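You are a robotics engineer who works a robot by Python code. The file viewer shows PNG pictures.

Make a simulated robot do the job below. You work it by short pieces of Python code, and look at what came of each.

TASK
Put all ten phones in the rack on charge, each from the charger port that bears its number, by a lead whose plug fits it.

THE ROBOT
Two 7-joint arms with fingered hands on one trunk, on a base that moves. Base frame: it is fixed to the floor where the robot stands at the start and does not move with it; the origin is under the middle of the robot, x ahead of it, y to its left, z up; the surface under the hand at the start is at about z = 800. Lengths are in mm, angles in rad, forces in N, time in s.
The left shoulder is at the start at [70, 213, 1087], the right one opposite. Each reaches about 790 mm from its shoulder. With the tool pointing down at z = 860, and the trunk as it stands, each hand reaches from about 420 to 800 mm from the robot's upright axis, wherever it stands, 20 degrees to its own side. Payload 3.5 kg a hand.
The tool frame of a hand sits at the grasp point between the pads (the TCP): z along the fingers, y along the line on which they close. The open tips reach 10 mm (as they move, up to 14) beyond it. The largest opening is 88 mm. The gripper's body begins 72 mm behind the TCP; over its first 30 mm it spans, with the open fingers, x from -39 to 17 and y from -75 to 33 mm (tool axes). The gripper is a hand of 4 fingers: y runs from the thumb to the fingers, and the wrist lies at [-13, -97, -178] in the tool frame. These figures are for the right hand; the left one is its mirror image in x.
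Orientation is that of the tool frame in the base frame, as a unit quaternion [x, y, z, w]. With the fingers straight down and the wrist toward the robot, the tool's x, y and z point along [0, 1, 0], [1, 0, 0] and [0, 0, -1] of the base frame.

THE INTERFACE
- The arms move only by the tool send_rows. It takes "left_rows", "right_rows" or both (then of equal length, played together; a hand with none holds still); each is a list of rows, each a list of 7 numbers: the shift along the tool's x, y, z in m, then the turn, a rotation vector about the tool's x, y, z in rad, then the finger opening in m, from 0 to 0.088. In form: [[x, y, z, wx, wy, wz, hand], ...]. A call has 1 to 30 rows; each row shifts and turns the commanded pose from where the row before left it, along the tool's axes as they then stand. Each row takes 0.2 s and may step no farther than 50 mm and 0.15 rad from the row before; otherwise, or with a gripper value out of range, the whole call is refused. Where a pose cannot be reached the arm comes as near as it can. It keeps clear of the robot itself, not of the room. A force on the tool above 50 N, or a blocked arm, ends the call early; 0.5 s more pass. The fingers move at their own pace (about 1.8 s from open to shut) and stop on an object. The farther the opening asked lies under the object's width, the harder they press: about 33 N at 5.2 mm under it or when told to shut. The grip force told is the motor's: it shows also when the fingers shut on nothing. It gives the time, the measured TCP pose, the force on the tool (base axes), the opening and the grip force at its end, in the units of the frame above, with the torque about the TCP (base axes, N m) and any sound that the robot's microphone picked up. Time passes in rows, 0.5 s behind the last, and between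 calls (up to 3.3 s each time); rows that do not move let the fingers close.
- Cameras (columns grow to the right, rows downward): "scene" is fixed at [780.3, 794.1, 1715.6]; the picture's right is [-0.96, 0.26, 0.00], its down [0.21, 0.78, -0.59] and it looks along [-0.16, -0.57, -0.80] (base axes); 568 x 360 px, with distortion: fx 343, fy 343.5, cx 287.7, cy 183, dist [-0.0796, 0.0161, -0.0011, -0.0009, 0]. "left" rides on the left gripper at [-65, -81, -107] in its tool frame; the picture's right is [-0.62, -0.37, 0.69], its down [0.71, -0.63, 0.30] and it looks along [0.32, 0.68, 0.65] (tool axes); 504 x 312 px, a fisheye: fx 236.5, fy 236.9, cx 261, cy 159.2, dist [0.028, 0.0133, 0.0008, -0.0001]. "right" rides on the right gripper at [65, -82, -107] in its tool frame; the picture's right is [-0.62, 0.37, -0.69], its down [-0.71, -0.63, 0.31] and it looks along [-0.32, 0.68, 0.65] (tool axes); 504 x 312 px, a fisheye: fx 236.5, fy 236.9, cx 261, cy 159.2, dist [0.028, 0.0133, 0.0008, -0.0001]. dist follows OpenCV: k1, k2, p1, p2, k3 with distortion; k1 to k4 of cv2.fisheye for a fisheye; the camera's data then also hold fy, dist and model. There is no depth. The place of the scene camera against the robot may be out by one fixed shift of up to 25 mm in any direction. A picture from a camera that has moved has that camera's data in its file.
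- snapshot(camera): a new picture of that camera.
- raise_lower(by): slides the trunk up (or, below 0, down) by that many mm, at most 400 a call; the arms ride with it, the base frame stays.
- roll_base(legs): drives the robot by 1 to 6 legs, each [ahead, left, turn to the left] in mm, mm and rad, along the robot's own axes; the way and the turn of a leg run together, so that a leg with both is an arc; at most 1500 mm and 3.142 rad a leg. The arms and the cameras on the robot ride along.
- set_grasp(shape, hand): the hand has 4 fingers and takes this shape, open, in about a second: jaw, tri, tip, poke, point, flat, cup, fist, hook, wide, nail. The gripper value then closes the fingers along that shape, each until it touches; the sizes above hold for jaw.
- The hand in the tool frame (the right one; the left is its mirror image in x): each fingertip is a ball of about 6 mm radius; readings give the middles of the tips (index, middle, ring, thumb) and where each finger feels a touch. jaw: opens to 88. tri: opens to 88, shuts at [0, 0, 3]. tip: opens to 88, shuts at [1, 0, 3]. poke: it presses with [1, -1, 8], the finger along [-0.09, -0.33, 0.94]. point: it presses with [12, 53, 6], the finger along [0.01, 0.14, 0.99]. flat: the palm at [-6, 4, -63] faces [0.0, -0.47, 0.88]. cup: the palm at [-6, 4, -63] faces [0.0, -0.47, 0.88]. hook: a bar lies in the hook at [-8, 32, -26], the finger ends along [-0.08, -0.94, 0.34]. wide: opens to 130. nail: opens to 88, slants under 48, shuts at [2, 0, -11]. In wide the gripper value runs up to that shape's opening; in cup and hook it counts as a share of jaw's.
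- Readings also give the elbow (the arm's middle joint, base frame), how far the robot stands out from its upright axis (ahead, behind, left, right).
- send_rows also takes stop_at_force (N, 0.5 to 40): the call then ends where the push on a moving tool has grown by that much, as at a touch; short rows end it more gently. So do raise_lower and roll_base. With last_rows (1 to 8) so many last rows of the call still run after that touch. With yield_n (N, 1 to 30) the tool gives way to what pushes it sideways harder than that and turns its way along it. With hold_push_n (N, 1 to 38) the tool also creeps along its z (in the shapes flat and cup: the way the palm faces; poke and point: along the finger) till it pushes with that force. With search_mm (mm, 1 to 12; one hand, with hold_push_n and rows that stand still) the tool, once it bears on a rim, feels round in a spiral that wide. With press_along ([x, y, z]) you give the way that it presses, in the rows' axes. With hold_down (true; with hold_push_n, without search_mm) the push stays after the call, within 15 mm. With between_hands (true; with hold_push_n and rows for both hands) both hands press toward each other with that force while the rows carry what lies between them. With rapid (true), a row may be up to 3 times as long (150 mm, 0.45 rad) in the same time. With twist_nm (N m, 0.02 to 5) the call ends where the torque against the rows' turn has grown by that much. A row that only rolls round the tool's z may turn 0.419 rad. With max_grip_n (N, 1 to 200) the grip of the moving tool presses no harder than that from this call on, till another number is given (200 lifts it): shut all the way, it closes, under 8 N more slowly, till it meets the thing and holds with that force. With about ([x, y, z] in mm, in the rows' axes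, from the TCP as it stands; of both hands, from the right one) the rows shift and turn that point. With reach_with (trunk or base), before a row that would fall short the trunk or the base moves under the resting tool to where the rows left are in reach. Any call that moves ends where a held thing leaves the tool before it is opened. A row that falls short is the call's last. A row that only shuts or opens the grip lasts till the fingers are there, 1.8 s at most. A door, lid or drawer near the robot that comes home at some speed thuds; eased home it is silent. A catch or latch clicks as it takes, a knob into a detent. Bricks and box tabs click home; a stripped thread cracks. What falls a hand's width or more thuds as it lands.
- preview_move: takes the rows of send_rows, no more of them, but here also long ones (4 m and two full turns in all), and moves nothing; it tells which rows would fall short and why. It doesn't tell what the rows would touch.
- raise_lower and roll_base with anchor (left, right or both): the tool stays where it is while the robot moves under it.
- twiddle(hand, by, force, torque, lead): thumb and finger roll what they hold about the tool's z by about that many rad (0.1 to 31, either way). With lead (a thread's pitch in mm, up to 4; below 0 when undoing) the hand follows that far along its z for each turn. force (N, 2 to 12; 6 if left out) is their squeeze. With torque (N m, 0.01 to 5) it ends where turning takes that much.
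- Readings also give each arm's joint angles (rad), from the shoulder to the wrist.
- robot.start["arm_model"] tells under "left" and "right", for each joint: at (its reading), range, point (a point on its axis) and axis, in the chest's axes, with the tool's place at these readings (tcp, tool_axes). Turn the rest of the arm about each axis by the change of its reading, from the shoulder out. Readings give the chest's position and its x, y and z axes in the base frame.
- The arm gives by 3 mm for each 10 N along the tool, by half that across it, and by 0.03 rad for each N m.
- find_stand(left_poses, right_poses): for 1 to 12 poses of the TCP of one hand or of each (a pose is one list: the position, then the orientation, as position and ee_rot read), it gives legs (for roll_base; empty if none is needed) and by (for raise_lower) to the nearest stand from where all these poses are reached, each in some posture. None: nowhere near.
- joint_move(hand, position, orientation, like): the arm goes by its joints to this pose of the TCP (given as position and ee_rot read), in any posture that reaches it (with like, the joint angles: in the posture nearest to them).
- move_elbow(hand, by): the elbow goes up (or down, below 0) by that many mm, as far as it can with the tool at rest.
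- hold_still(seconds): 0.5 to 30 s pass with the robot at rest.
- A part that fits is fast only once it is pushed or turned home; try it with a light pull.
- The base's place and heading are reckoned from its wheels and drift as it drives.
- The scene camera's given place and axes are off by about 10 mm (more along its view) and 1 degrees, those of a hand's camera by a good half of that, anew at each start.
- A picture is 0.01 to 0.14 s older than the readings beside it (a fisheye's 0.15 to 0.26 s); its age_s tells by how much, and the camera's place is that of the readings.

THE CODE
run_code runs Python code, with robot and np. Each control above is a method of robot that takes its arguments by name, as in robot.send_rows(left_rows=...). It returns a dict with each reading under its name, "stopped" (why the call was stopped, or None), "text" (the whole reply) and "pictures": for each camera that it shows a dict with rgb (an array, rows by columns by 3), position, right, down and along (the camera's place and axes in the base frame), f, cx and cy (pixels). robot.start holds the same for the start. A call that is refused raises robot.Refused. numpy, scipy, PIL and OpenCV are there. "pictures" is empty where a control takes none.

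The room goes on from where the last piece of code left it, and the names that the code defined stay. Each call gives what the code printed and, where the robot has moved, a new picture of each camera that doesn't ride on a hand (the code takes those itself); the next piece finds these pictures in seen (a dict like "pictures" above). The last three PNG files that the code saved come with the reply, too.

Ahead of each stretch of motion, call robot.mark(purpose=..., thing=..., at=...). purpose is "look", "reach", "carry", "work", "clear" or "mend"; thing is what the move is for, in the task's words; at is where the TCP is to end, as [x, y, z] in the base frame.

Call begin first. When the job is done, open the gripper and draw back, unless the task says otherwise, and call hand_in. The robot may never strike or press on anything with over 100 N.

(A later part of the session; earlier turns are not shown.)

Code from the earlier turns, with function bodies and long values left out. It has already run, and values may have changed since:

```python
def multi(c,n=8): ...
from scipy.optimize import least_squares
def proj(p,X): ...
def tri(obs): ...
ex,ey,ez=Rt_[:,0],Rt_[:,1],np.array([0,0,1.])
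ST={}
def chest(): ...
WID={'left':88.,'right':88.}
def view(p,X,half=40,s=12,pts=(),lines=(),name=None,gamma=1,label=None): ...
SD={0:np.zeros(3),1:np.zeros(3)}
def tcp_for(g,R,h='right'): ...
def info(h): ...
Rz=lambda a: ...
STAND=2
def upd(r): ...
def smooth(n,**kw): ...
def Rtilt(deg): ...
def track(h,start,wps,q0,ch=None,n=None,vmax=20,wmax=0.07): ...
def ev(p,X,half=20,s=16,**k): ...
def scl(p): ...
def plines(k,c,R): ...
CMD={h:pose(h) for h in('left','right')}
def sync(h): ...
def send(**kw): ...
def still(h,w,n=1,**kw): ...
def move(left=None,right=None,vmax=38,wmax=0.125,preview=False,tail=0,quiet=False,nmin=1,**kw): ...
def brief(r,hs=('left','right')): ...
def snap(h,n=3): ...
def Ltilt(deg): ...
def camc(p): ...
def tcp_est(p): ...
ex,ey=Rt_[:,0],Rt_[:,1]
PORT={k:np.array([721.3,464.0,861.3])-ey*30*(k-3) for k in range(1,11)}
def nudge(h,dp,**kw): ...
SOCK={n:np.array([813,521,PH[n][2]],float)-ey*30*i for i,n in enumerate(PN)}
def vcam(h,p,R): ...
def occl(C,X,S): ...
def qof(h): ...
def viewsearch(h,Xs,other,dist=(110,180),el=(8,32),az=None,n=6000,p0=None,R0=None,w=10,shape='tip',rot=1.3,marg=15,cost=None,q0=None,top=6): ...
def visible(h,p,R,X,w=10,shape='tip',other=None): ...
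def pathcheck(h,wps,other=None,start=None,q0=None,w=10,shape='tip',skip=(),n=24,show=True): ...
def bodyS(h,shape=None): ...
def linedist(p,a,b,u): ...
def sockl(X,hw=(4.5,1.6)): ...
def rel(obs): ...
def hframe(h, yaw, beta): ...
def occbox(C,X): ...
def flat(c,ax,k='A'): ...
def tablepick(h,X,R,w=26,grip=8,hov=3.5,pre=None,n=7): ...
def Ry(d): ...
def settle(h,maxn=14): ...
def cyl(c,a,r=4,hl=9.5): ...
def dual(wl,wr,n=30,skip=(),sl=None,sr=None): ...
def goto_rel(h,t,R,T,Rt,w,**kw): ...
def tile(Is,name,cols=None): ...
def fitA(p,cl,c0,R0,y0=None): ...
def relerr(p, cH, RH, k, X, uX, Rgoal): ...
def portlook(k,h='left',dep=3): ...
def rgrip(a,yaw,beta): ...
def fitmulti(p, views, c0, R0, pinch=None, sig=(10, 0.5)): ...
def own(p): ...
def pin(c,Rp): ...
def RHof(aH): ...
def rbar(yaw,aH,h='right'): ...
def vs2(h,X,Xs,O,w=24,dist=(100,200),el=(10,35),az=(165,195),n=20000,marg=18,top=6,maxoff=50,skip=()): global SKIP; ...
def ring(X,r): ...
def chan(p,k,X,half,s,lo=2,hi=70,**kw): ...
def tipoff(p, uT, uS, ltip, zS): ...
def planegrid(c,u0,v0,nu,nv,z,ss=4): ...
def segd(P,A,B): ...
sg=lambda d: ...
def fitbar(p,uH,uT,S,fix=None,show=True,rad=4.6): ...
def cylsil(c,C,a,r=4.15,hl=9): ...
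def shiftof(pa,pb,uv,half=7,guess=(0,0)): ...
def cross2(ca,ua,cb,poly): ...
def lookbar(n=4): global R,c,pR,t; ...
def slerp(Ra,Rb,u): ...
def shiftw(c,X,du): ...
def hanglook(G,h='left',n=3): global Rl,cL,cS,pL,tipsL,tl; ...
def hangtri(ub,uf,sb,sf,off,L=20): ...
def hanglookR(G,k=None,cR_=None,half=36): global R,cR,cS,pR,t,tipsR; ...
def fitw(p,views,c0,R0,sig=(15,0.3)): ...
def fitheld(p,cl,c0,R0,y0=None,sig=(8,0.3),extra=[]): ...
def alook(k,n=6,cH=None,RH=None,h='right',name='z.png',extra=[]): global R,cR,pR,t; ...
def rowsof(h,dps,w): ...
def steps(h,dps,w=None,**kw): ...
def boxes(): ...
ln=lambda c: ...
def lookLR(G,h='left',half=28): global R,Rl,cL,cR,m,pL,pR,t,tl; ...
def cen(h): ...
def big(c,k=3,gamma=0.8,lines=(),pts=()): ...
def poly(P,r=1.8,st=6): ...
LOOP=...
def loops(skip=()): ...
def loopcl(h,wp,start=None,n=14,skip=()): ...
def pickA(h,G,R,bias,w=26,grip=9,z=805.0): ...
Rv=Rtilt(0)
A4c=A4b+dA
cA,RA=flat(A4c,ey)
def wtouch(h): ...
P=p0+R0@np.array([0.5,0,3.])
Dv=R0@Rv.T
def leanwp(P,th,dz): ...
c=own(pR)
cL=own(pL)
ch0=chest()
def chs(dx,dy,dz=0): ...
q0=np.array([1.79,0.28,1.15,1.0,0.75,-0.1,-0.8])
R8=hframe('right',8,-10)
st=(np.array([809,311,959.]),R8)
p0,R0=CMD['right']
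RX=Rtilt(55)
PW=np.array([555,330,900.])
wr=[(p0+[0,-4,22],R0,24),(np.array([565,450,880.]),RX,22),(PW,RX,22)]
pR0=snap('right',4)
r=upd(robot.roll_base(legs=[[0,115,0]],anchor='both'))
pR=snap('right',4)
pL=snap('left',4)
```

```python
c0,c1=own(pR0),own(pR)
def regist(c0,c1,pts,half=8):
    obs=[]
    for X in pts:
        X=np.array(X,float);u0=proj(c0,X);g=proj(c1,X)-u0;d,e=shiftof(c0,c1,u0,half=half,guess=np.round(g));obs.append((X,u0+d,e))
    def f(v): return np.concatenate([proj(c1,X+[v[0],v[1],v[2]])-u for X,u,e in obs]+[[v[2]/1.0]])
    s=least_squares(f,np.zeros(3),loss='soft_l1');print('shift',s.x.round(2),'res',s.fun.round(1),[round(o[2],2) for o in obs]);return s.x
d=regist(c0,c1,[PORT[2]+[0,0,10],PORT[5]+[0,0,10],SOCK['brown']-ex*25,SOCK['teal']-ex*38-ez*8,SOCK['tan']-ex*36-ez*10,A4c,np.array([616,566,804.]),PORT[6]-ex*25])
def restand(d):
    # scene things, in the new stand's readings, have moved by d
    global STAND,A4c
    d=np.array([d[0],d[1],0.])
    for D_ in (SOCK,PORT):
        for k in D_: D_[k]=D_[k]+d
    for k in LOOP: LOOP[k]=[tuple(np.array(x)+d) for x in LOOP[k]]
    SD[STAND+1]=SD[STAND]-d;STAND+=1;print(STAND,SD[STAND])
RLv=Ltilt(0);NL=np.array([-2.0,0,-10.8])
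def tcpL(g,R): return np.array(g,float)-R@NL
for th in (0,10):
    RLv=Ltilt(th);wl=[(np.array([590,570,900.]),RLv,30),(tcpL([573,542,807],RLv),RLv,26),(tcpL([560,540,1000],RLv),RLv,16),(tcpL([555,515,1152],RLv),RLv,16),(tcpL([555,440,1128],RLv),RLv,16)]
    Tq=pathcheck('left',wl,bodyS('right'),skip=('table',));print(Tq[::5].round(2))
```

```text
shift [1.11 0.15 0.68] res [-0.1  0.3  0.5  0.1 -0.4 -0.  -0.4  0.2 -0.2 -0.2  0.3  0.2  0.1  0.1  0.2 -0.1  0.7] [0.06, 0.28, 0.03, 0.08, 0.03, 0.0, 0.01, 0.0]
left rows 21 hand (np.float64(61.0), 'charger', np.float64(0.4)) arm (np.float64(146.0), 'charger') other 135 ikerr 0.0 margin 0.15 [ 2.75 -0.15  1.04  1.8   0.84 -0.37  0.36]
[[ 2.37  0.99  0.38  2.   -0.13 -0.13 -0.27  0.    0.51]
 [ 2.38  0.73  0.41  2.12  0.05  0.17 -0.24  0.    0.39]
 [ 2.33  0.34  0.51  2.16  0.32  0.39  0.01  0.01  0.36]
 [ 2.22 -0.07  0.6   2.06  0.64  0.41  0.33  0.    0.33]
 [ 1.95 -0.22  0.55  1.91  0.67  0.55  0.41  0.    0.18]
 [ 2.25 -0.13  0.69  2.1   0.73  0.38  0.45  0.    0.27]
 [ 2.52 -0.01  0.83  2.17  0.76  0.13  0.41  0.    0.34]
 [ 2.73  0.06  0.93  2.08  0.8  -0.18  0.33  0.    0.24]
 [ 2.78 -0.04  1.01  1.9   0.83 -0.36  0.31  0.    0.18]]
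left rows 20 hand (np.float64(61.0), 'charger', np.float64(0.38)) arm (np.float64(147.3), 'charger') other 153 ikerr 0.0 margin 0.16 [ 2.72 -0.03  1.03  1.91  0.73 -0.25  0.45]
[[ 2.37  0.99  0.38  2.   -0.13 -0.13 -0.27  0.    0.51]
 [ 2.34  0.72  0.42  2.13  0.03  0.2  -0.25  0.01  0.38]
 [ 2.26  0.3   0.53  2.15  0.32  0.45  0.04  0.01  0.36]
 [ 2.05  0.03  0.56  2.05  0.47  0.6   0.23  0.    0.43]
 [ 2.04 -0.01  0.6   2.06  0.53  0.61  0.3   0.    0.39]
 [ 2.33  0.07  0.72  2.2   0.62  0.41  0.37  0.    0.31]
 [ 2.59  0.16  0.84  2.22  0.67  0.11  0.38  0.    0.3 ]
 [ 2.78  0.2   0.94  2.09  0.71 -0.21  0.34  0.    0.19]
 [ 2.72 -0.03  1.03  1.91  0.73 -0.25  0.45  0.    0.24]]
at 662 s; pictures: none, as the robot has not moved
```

```python
restand(d);A4d=np.array([574.0,538.5,804.])
RLv=Ltilt(0);Th=tcpL(A4d*[1,1,0]+ey*3+[0,0,830],RLv)
robot.mark(purpose='reach',thing='A plug of a black lead (for phone 1)',at=list(map(float,Th)))
r=upd(robot.set_grasp(shape='nail',hand='left'));WID['left']=88
wl=[(np.array([590,565,900.]),slerp(CMD['left'][1],RLv,.85),34),(Th,RLv,25)]
r=smooth(13,left=wl,tail=1);print(ST['left_fingertips'])
pL=snap('left',4);cL=own(pL);tl,Rl=tcp_est(pL);cA,RA=flat(A4d,ey);pR=snap('right',4);cR=own(pR)
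tile([ev(cL,A4d,30,15,lines=plines('A',cA,RA)),ev(cR,A4d+[0,0,10],22,20,lines=plines('A',cA,RA))],'z.png',2)
```

```text
3 [-1.188 -0.096  0.   ]
t 666.8 stopped=None
 left p=[575.5, 544.8, 818.1] F=[0.9, -0.1, 0.9] w=25.1 g=0.0 q=[ 2.01 -0.2   0.58  1.96  0.68  0.52  0.42]
  err left [ 1.3  1.3 -1.1] [-0.1  0.1 -0.2]
[[-2.6, 18.0, -10.9], [7.0, -3.4, -38.5], [21.6, -6.2, -46.7], [-1.0, -19.3, -12.5]]
at 667 s; pictures: scene, z.png
```

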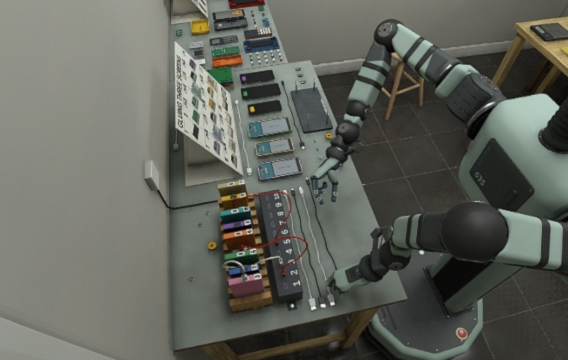

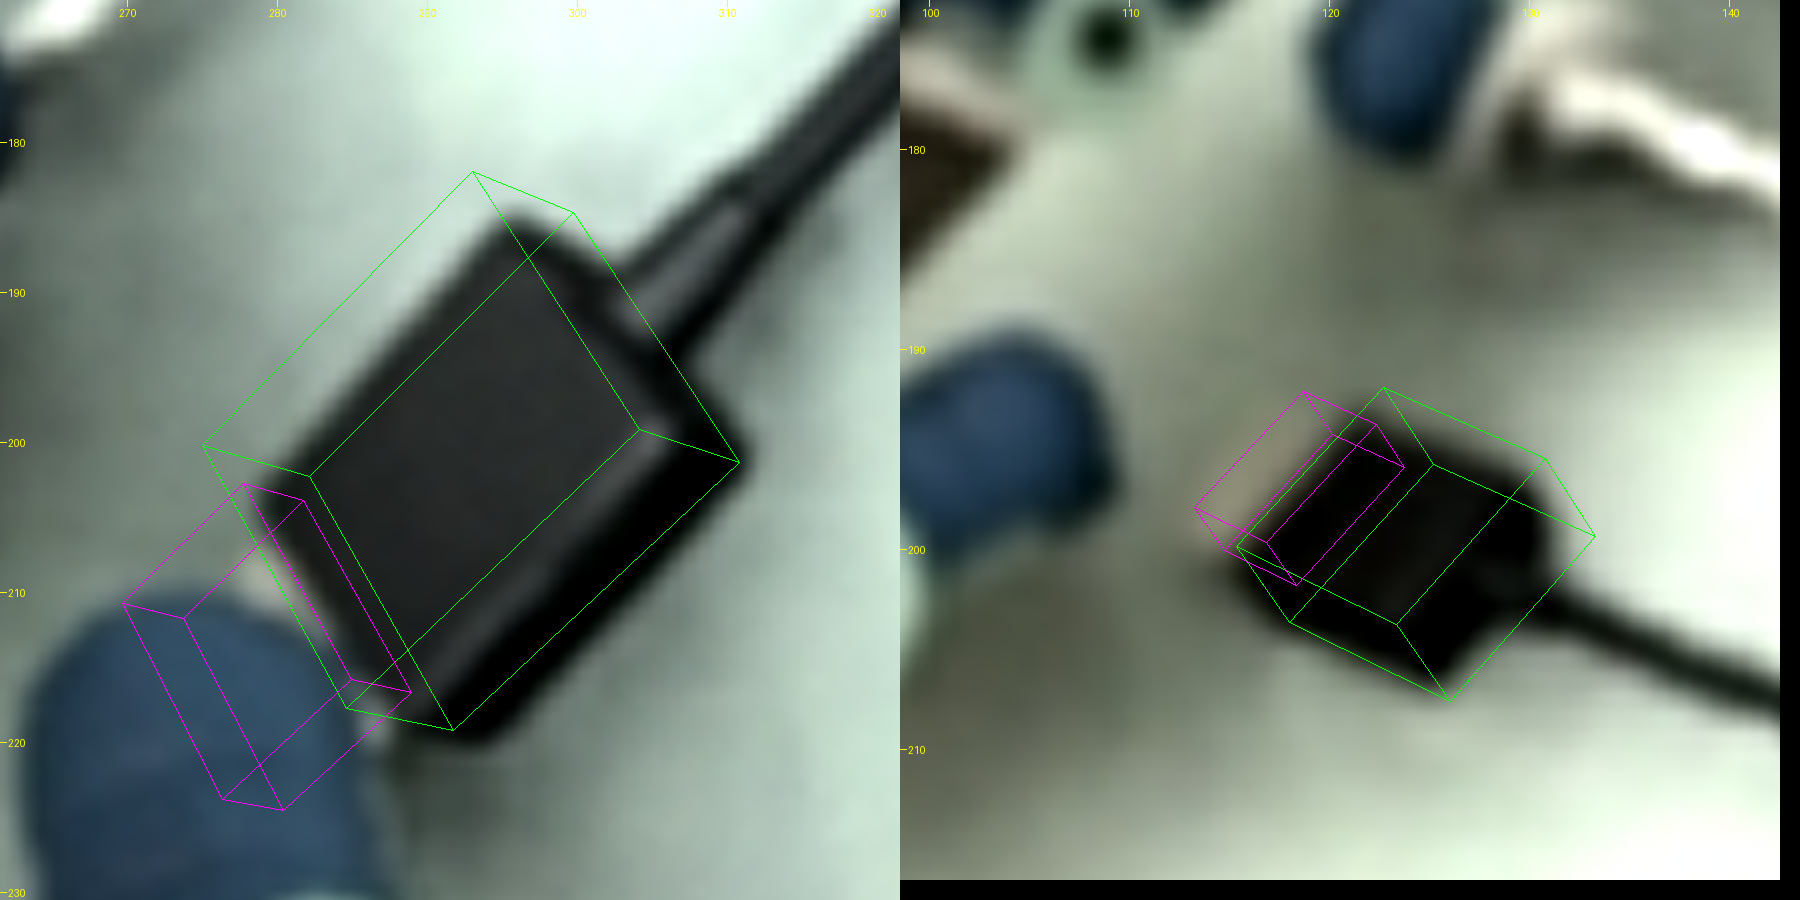

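```python
dA=shiftw(cL,A4d+[0,0,2],(2.3,1.6));A4e=A4d+dA;bias=CMD['left'][0]-tl;print(dA,bias)
RLg=Rz(np.radians(-2))@RLv;D=CMD['left'][1]@Rl.T
T=tcpL((A4e+ey*3)*[1,1,0]+[0,0,810.5],RLg)+bias
robot.mark(purpose='reach',thing='A plug of a black lead (for phone 1)',at=list(map(float,T-[0,0,4])))
r=move(left=(T,RLg,24),nmin=4,quiet=True)
r=nudge('left',[0,0,-7],stop_at_force=2.5,nmin=4);info('left');wtouch('left')
r=still('left',0,5,hold_push_n=3,max_grip_n=6);brief(r,['left']);info('left');wtouch('left')
pL=snap('left',4);cL=own(pL);tl,Rl=tcp_est(pL);cA,RA=flat(A4e,Rz(np.radians(-2))@ey);pR=snap('right',4);cR=own(pR)
tile([view(cL,A4e,30,15,gamma=0.5,lines=plines('A',cA,RA)),view(cR,A4e+[0,0,5],22,20,gamma=0.5,lines=plines('A',cA,RA))],'z.png',2)
```

```text
[-2.264 -0.764  0.   ] [-1.123 -1.659  1.228]
t 669.4 stopped=stopped in row 4 (left hand): the force on the tool changed by as much as was asked; the commanded pose now lies on the row's line, as far along as the tool got
 left p=[572.4, 543.1, 795.7] F=[0.5, 0.7, 1.2] w=24.2 g=0.1 q=[ 1.92 -0.16  0.6   1.92  0.7   0.58  0.33]
   touch [[-4.9, 15.0, -3.9], None, None, None]
  err left [1.5 2.  1.8] [0.  0.2 0.3]
  tips [[-2.6, 18.0, -10.9], [-1.0, -19.3, -12.5]] mid [571.7 541.3 807.4] touch [[-4.9, 15.0, -3.9], None, None, None]
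  world tips/touch [[[590.2, 539.3, 806.5], [587.0, 537.2, 799.6]], [[553.1, 543.4, 808.3], None]]
t 672.0 stopped=None
 left p=[572.3, 543.1, 795.0] F=[-0.02, -0.32, 3.3] w=12.5 g=5.5 q=[ 1.92 -0.16  0.59  1.92  0.7   0.59  0.33]
   touch [[-3.5, 7.4, -8.3], None, None, [-1.3, -9.2, -9.8]]
  tips [[-1.5, 11.2, -11.6], [-2.7, -13.5, -12.1]] mid [571.  541.1 806.9] touch [[-3.5, 7.4, -8.3], None, None, [-1.3, -9.2, -9.8]]
  world tips/touch [[[583.4, 540.8, 806.6], [579.5, 539.1, 803.3]], [[558.7, 541.3, 807.1], [563.1, 542.4, 804.8]]]
at 672 s; pictures: scene, z.png
```

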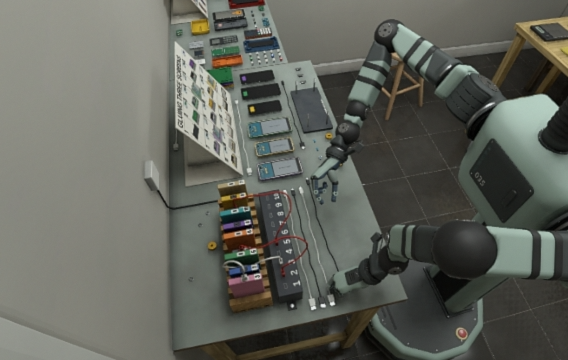

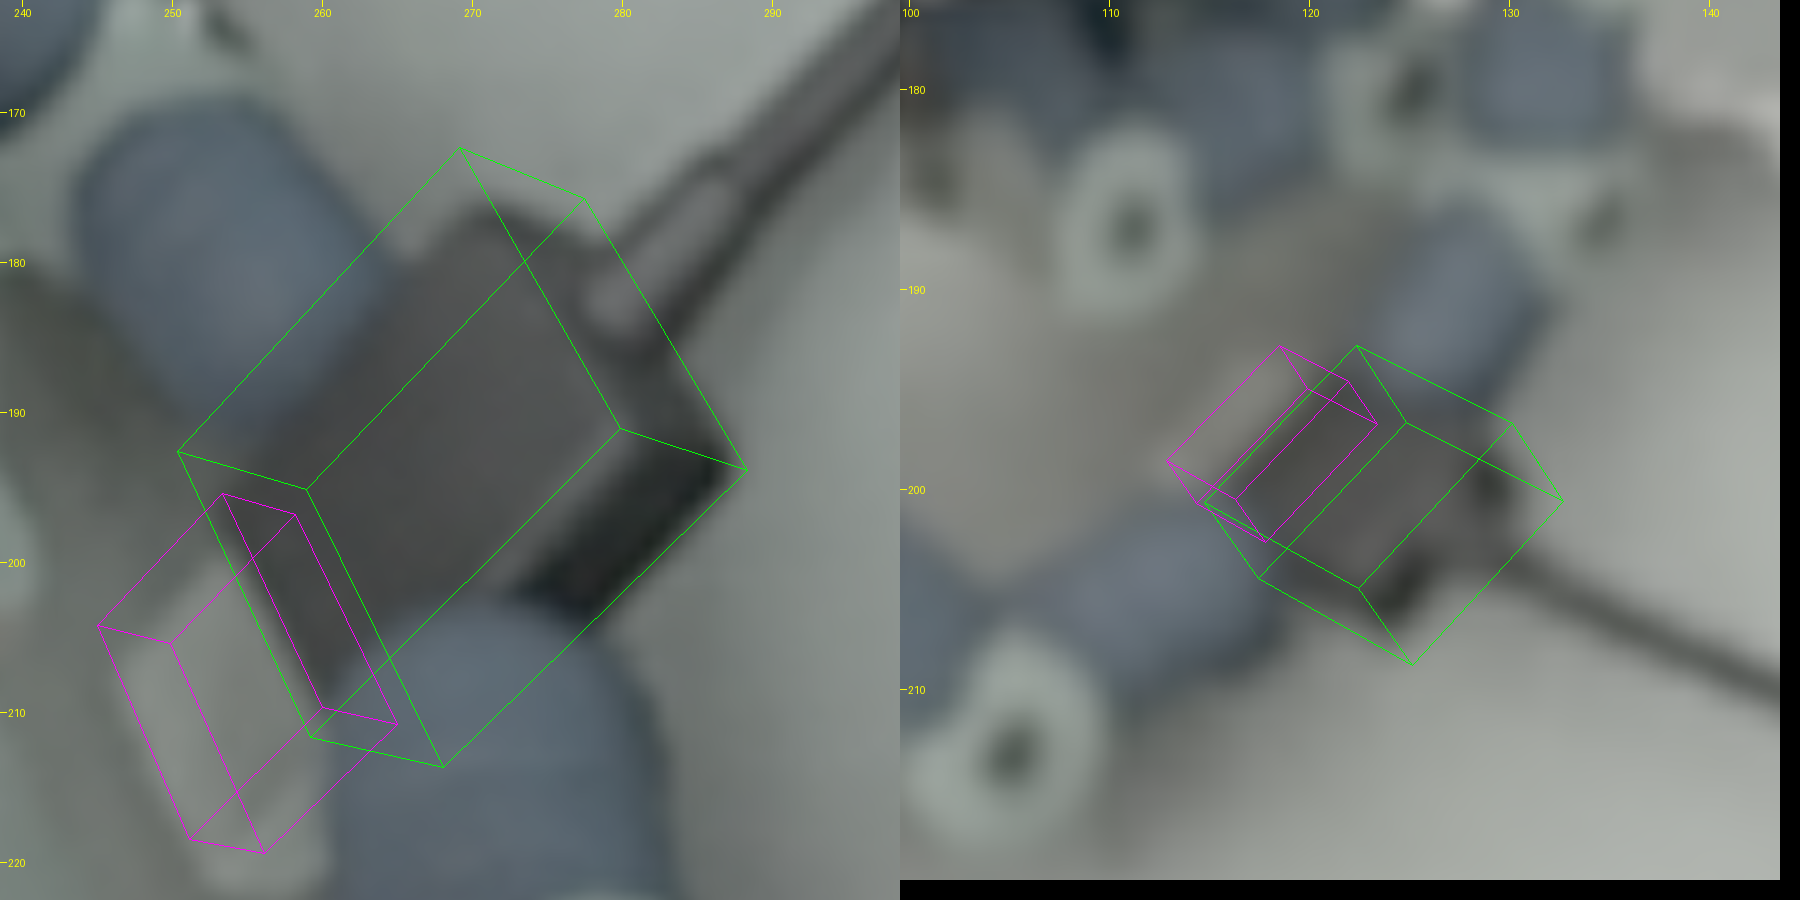

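```python
robot.mark(purpose='carry',thing='black lead (for phone 1), by its A plug',at=[555,440,1117])
r=steps('left',[[0,0,4],[0,0,8],[0,0,8]],0,max_grip_n=7);wtouch('left')
pL=snap('left',4);cL=own(pL);tl,Rl=tcp_est(pL);pR=snap('right',4);cR=own(pR);cA2=cA+[0,0,tl[2]-795.5]
tile([view(cL,cA2,30,15,gamma=0.5,lines=plines('A',cA2,RA)),view(cR,cA2,22,20,gamma=0.5,lines=plines('A',cA2,RA))],'z.png',2)
```

```text
t 673.0 stopped=None
 left p=[571.7, 544.0, 814.6] F=[0.2, -0.4, 0.7] w=11.1 g=7.1 q=[ 1.98 -0.14  0.62  1.97  0.71  0.56  0.34]
   touch [[-1.7, 7.3, -9.1], None, None, [-0.9, -9.2, -11.0]]
  tips [[-2.2, 10.2, -10.0], [-2.7, -13.5, -12.1]] mid [569.9 541.6 825.6] touch [[-1.7, 7.3, -9.1], None, None, [-0.9, -9.2, -11.0]]
  world tips/touch [[[581.7, 541.0, 824.6], [578.9, 541.8, 823.7]], [[558.1, 542.2, 826.7], [562.5, 543.7, 825.6]]]
at 673 s; pictures: scene, z.png
```

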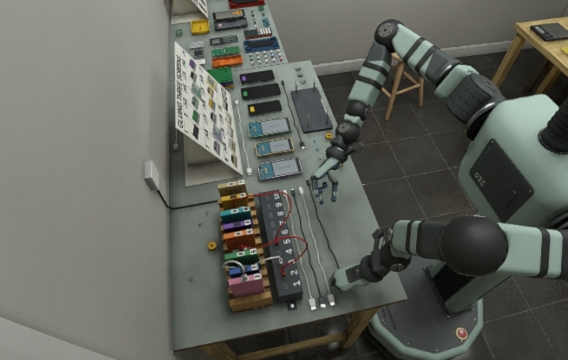

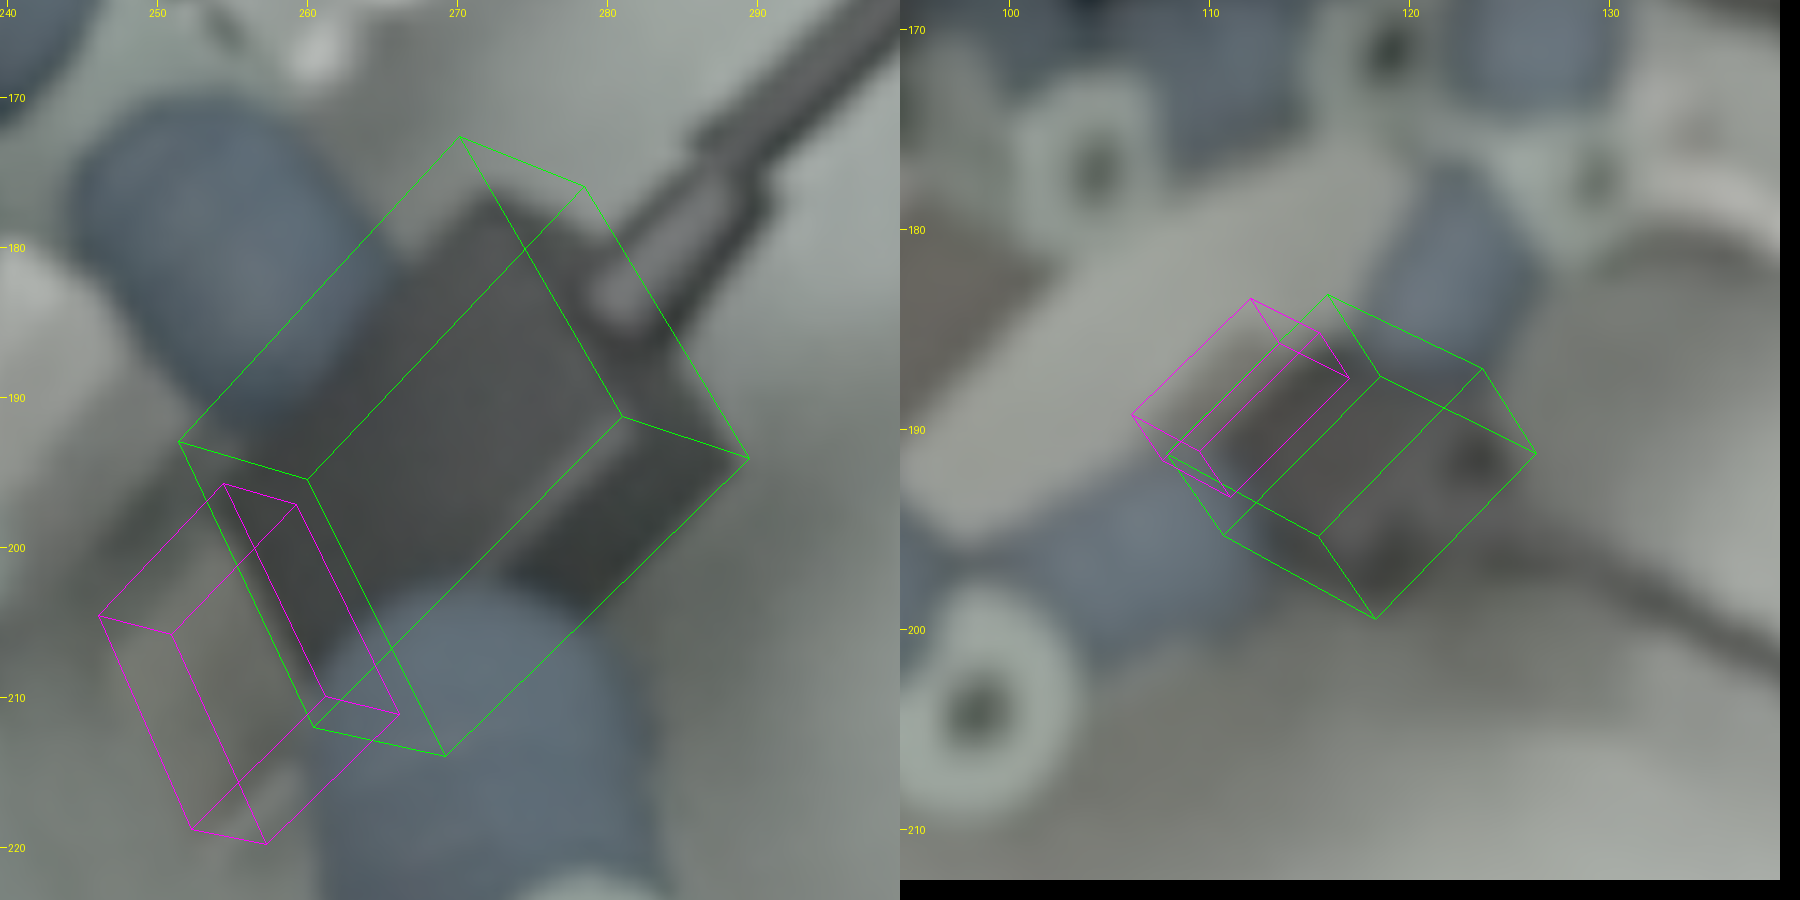

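```python
tl,Rl=tcp_est(pL);cHL=Rl.T@(cA2+[-0.5,1,0]-tl);RHL=Rl.T@RA;print(cHL)
RLv=Ltilt(0)
wl=[(tcpL([565,540,1000],RLv),RLv,0),(tcpL([556,532,1120],RLv),RLv,0),(tcpL([555,520,1146],RLv),RLv,0)]
r=smooth(17,left=wl,tail=1);info('left')
pR=snap('right',4);cR=own(pR);cS=scl(multi('scene',6));pL=snap('left',3);cL=own(pL)
tile([big(cR),view(cS,(555,470,950),50,9,gamma=0.7)],'h.png',1)
```

```text
[-5.293 -0.749 -8.511]
t 677.0 stopped=None
 left p=[555.0, 522.4, 1134.3] F=[-0.3, -0.6, 0.6] w=11.4 g=7.5 q=[ 2.78  0.12  1.02  2.    0.9  -0.32  0.23]
   touch [[-1.6, 5.8, -9.4], None, None, [-0.8, -9.7, -11.2]]
  err left [-0.1  0.4 -0.9] [ 0.2  0.1 -0.2]
  tips [[-3.1, 10.3, -10.9], [-2.7, -13.5, -12.1]] mid [ 553.3  519.5 1145.8] touch [[-1.6, 5.8, -9.4], None, None, [-0.8, -9.7, -11.2]]
at 678 s; pictures: scene, h.png
```

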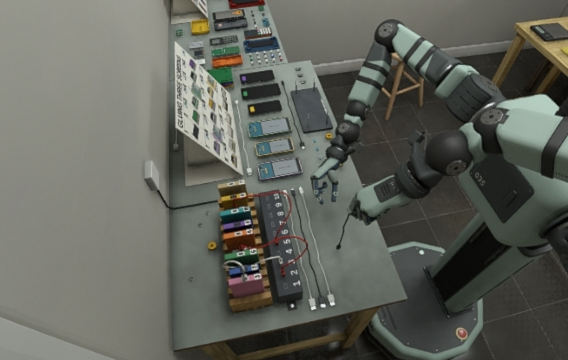

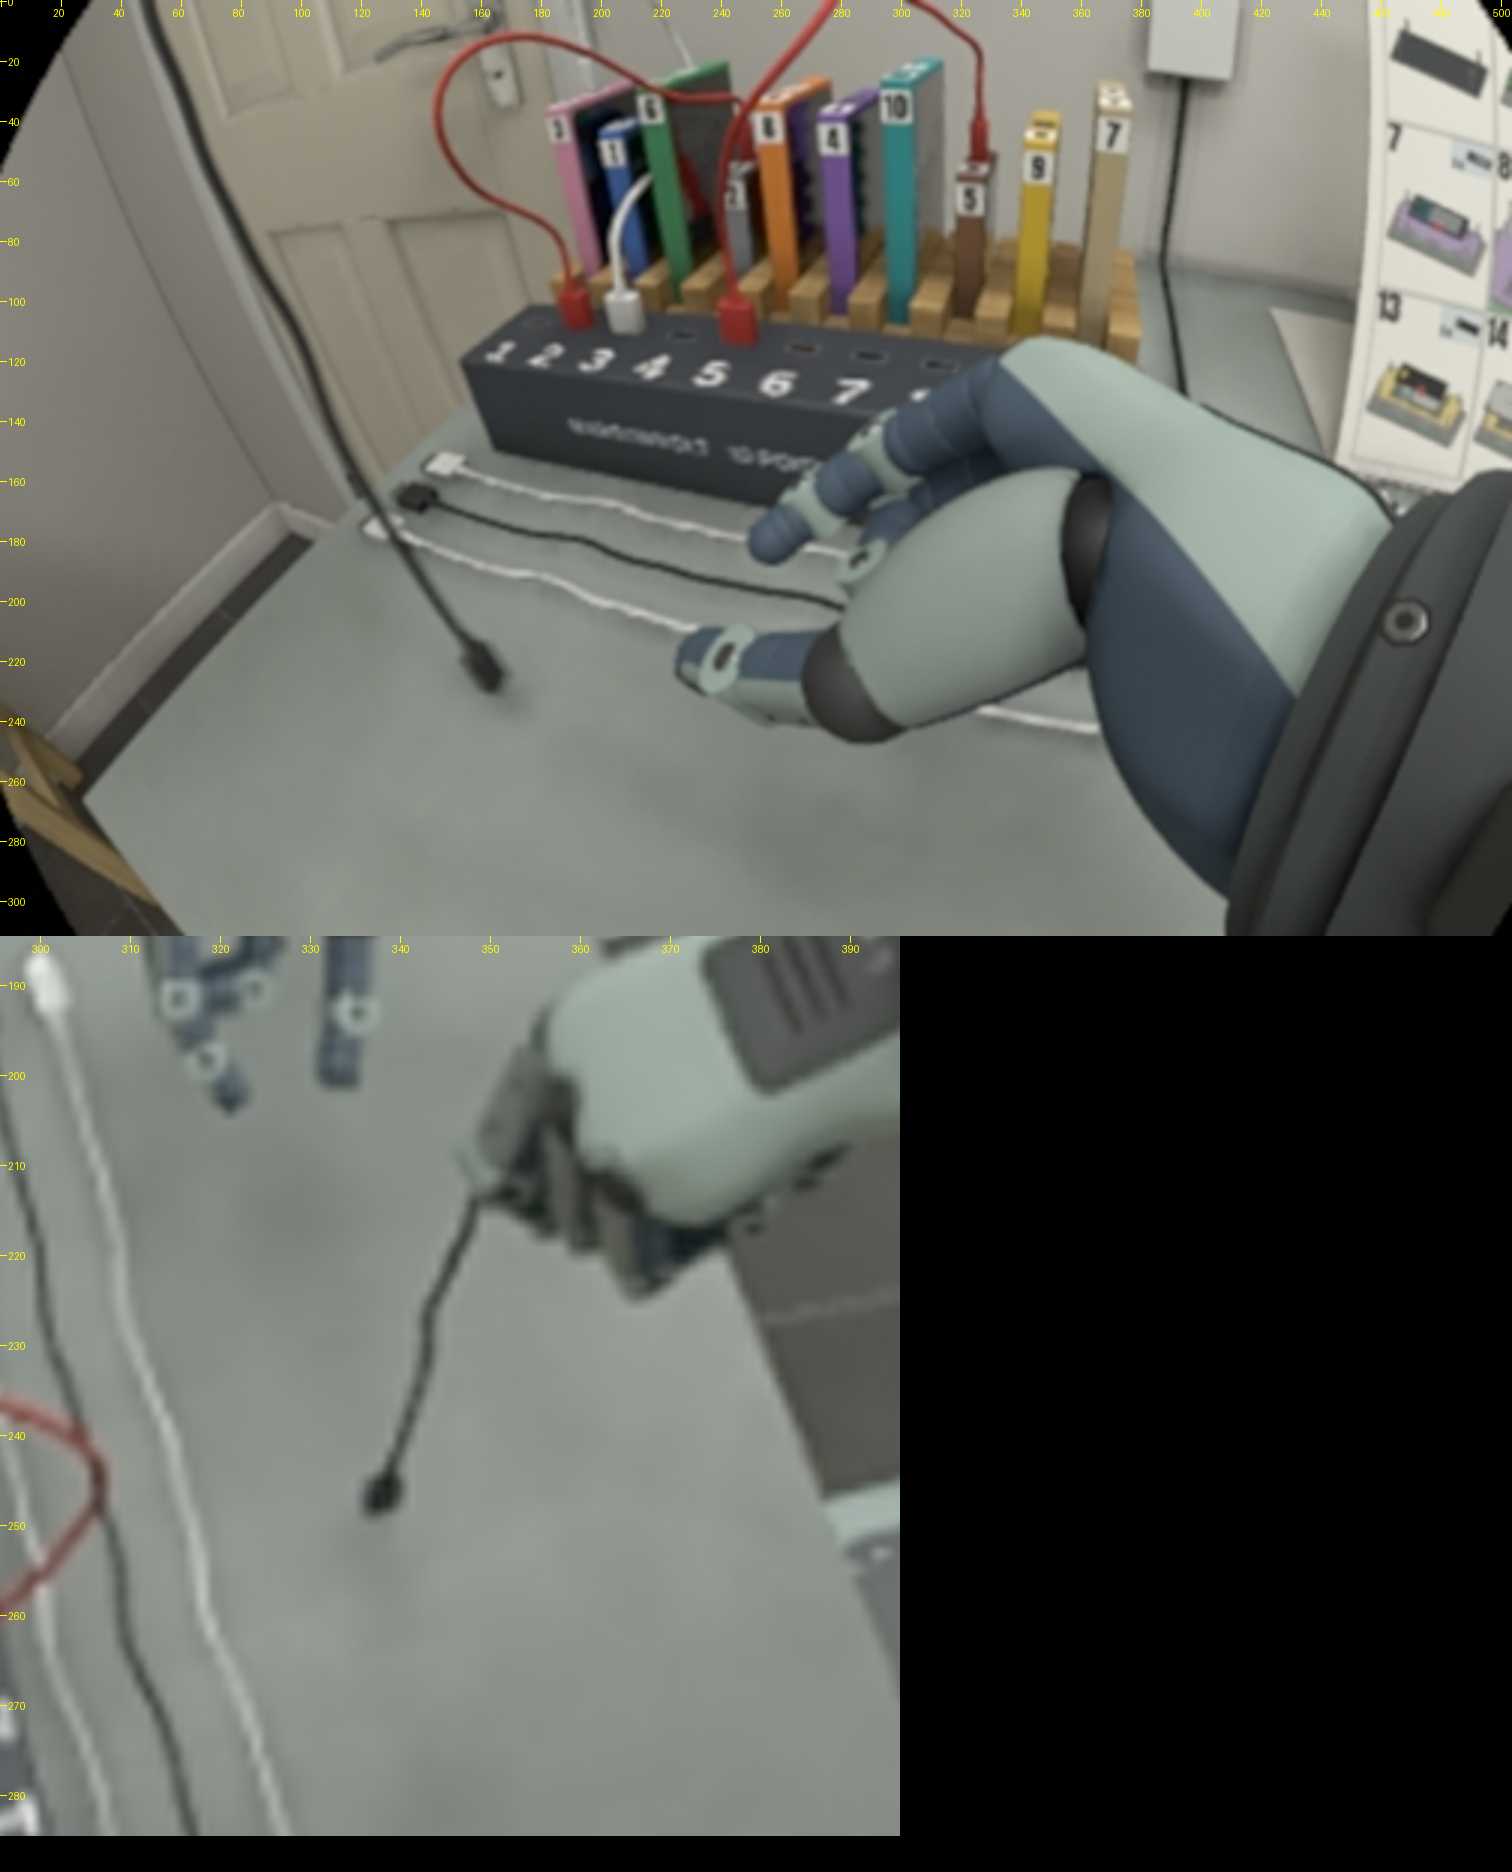

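```python
X,e=tri([(cR,(161,222)),(cS,(338,246.5))]);print(X,e)
pS_=np.array([(338,246),(339.5,242),(342,234),(343.2,226),(346,219),(349,213)])
for u in [(155,213),(146,202),(130,178),(112,148),(100,116),(80,76),(60,32)]:
    d_,Y=cross2(cR,u,cS,pS_);print(u,round(d_,1),Y.round())
tile([view(cR,(162,222),18,25,gamma=0.7),view(cL,X,24,18,gamma=0.7,pts=[X])],'z.png',2)
```

```text
[553.137 441.113 824.898] [array([-0.3,  0.2]), array([-0.1, -0. ])]
(155, 213) 0.0 [555. 445. 837.]
(146, 202) 0.0 [552. 442. 859.]
(130, 178) 0.0 [549. 440. 894.]
(112, 148) 0.0 [541. 425. 935.]
(100, 116) 0.0 [552. 441. 954.]
(80, 76) 0.0 [551. 444. 987.]
(60, 32) 0.0 [ 552.  450. 1021.]
at 678 s; pictures: z.png
```

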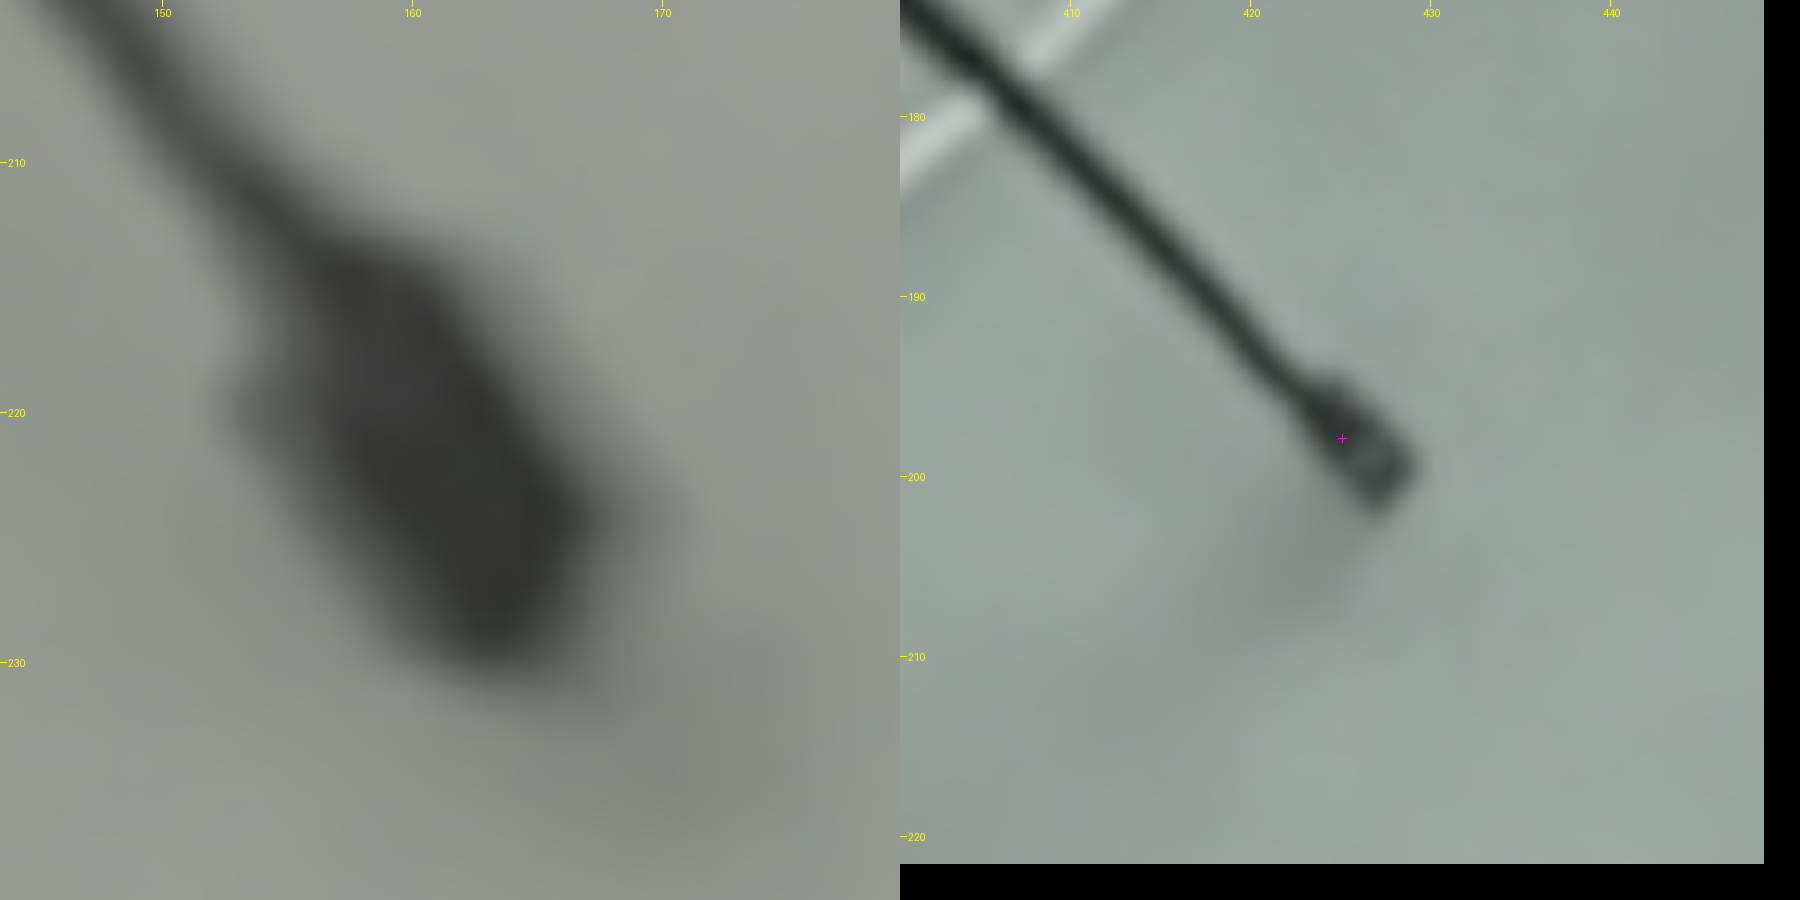

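```python
wl=[(tcpL([555,516,1134],RLv),RLv,0),(tcpL([555,490,1127],RLv),RLv,0),(tcpL([555,447,1112],RLv),RLv,0)]
wr=[(np.array([553,372,852.]),RX,20)]
robot.mark(purpose='reach',thing='micro plug of the black lead (for phone 1)',at=[553,425,817])
r=smooth(11,left=wl,right=wr,tail=1);info('left')
pR=snap('right',4);cR=own(pR);cS=scl(multi('scene',6));pL=snap('left',3);cL=own(pL);X0=np.array([553,430,812.])
tile([view(cR,X0,45,10,gamma=0.7),view(cS,X0,25,18,gamma=0.7),view(cL,X0,25,18,gamma=0.7),view(cR,(200,150),150,3)],'z.png',2)
```

```text
t 681.5 stopped=None
 left p=[552.8, 449.8, 1100.0] F=[-0.1, -0.4, 0.7] w=11.5 g=6.6 q=[ 2.69 -0.12  1.09  1.85  0.91 -0.3   0.35]
   touch [[-0.7, 5.8, -8.8], None, None, [-0.8, -9.9, -10.9]]
 right p=[550.7, 374.2, 850.9] F=[0.2, 0.0, -0.2] w=18.3 g=0.0 q=[ 1.67  1.05  0.47  2.08 -0.53  0.18 -0.74]
  err left [-2.3  0.8 -1.2] [ 0.2  0.1 -0.2]
  err right [-2.3  2.2 -1.1] [-0.  -0.2  0. ]
  tips [[-3.1, 10.3, -10.9], [-2.7, -13.5, -12.1]] mid [ 551.1  446.9 1111.5] touch [[-0.7, 5.8, -8.8], None, None, [-0.8, -9.9, -10.9]]
at 682 s; pictures: scene, z.png
```

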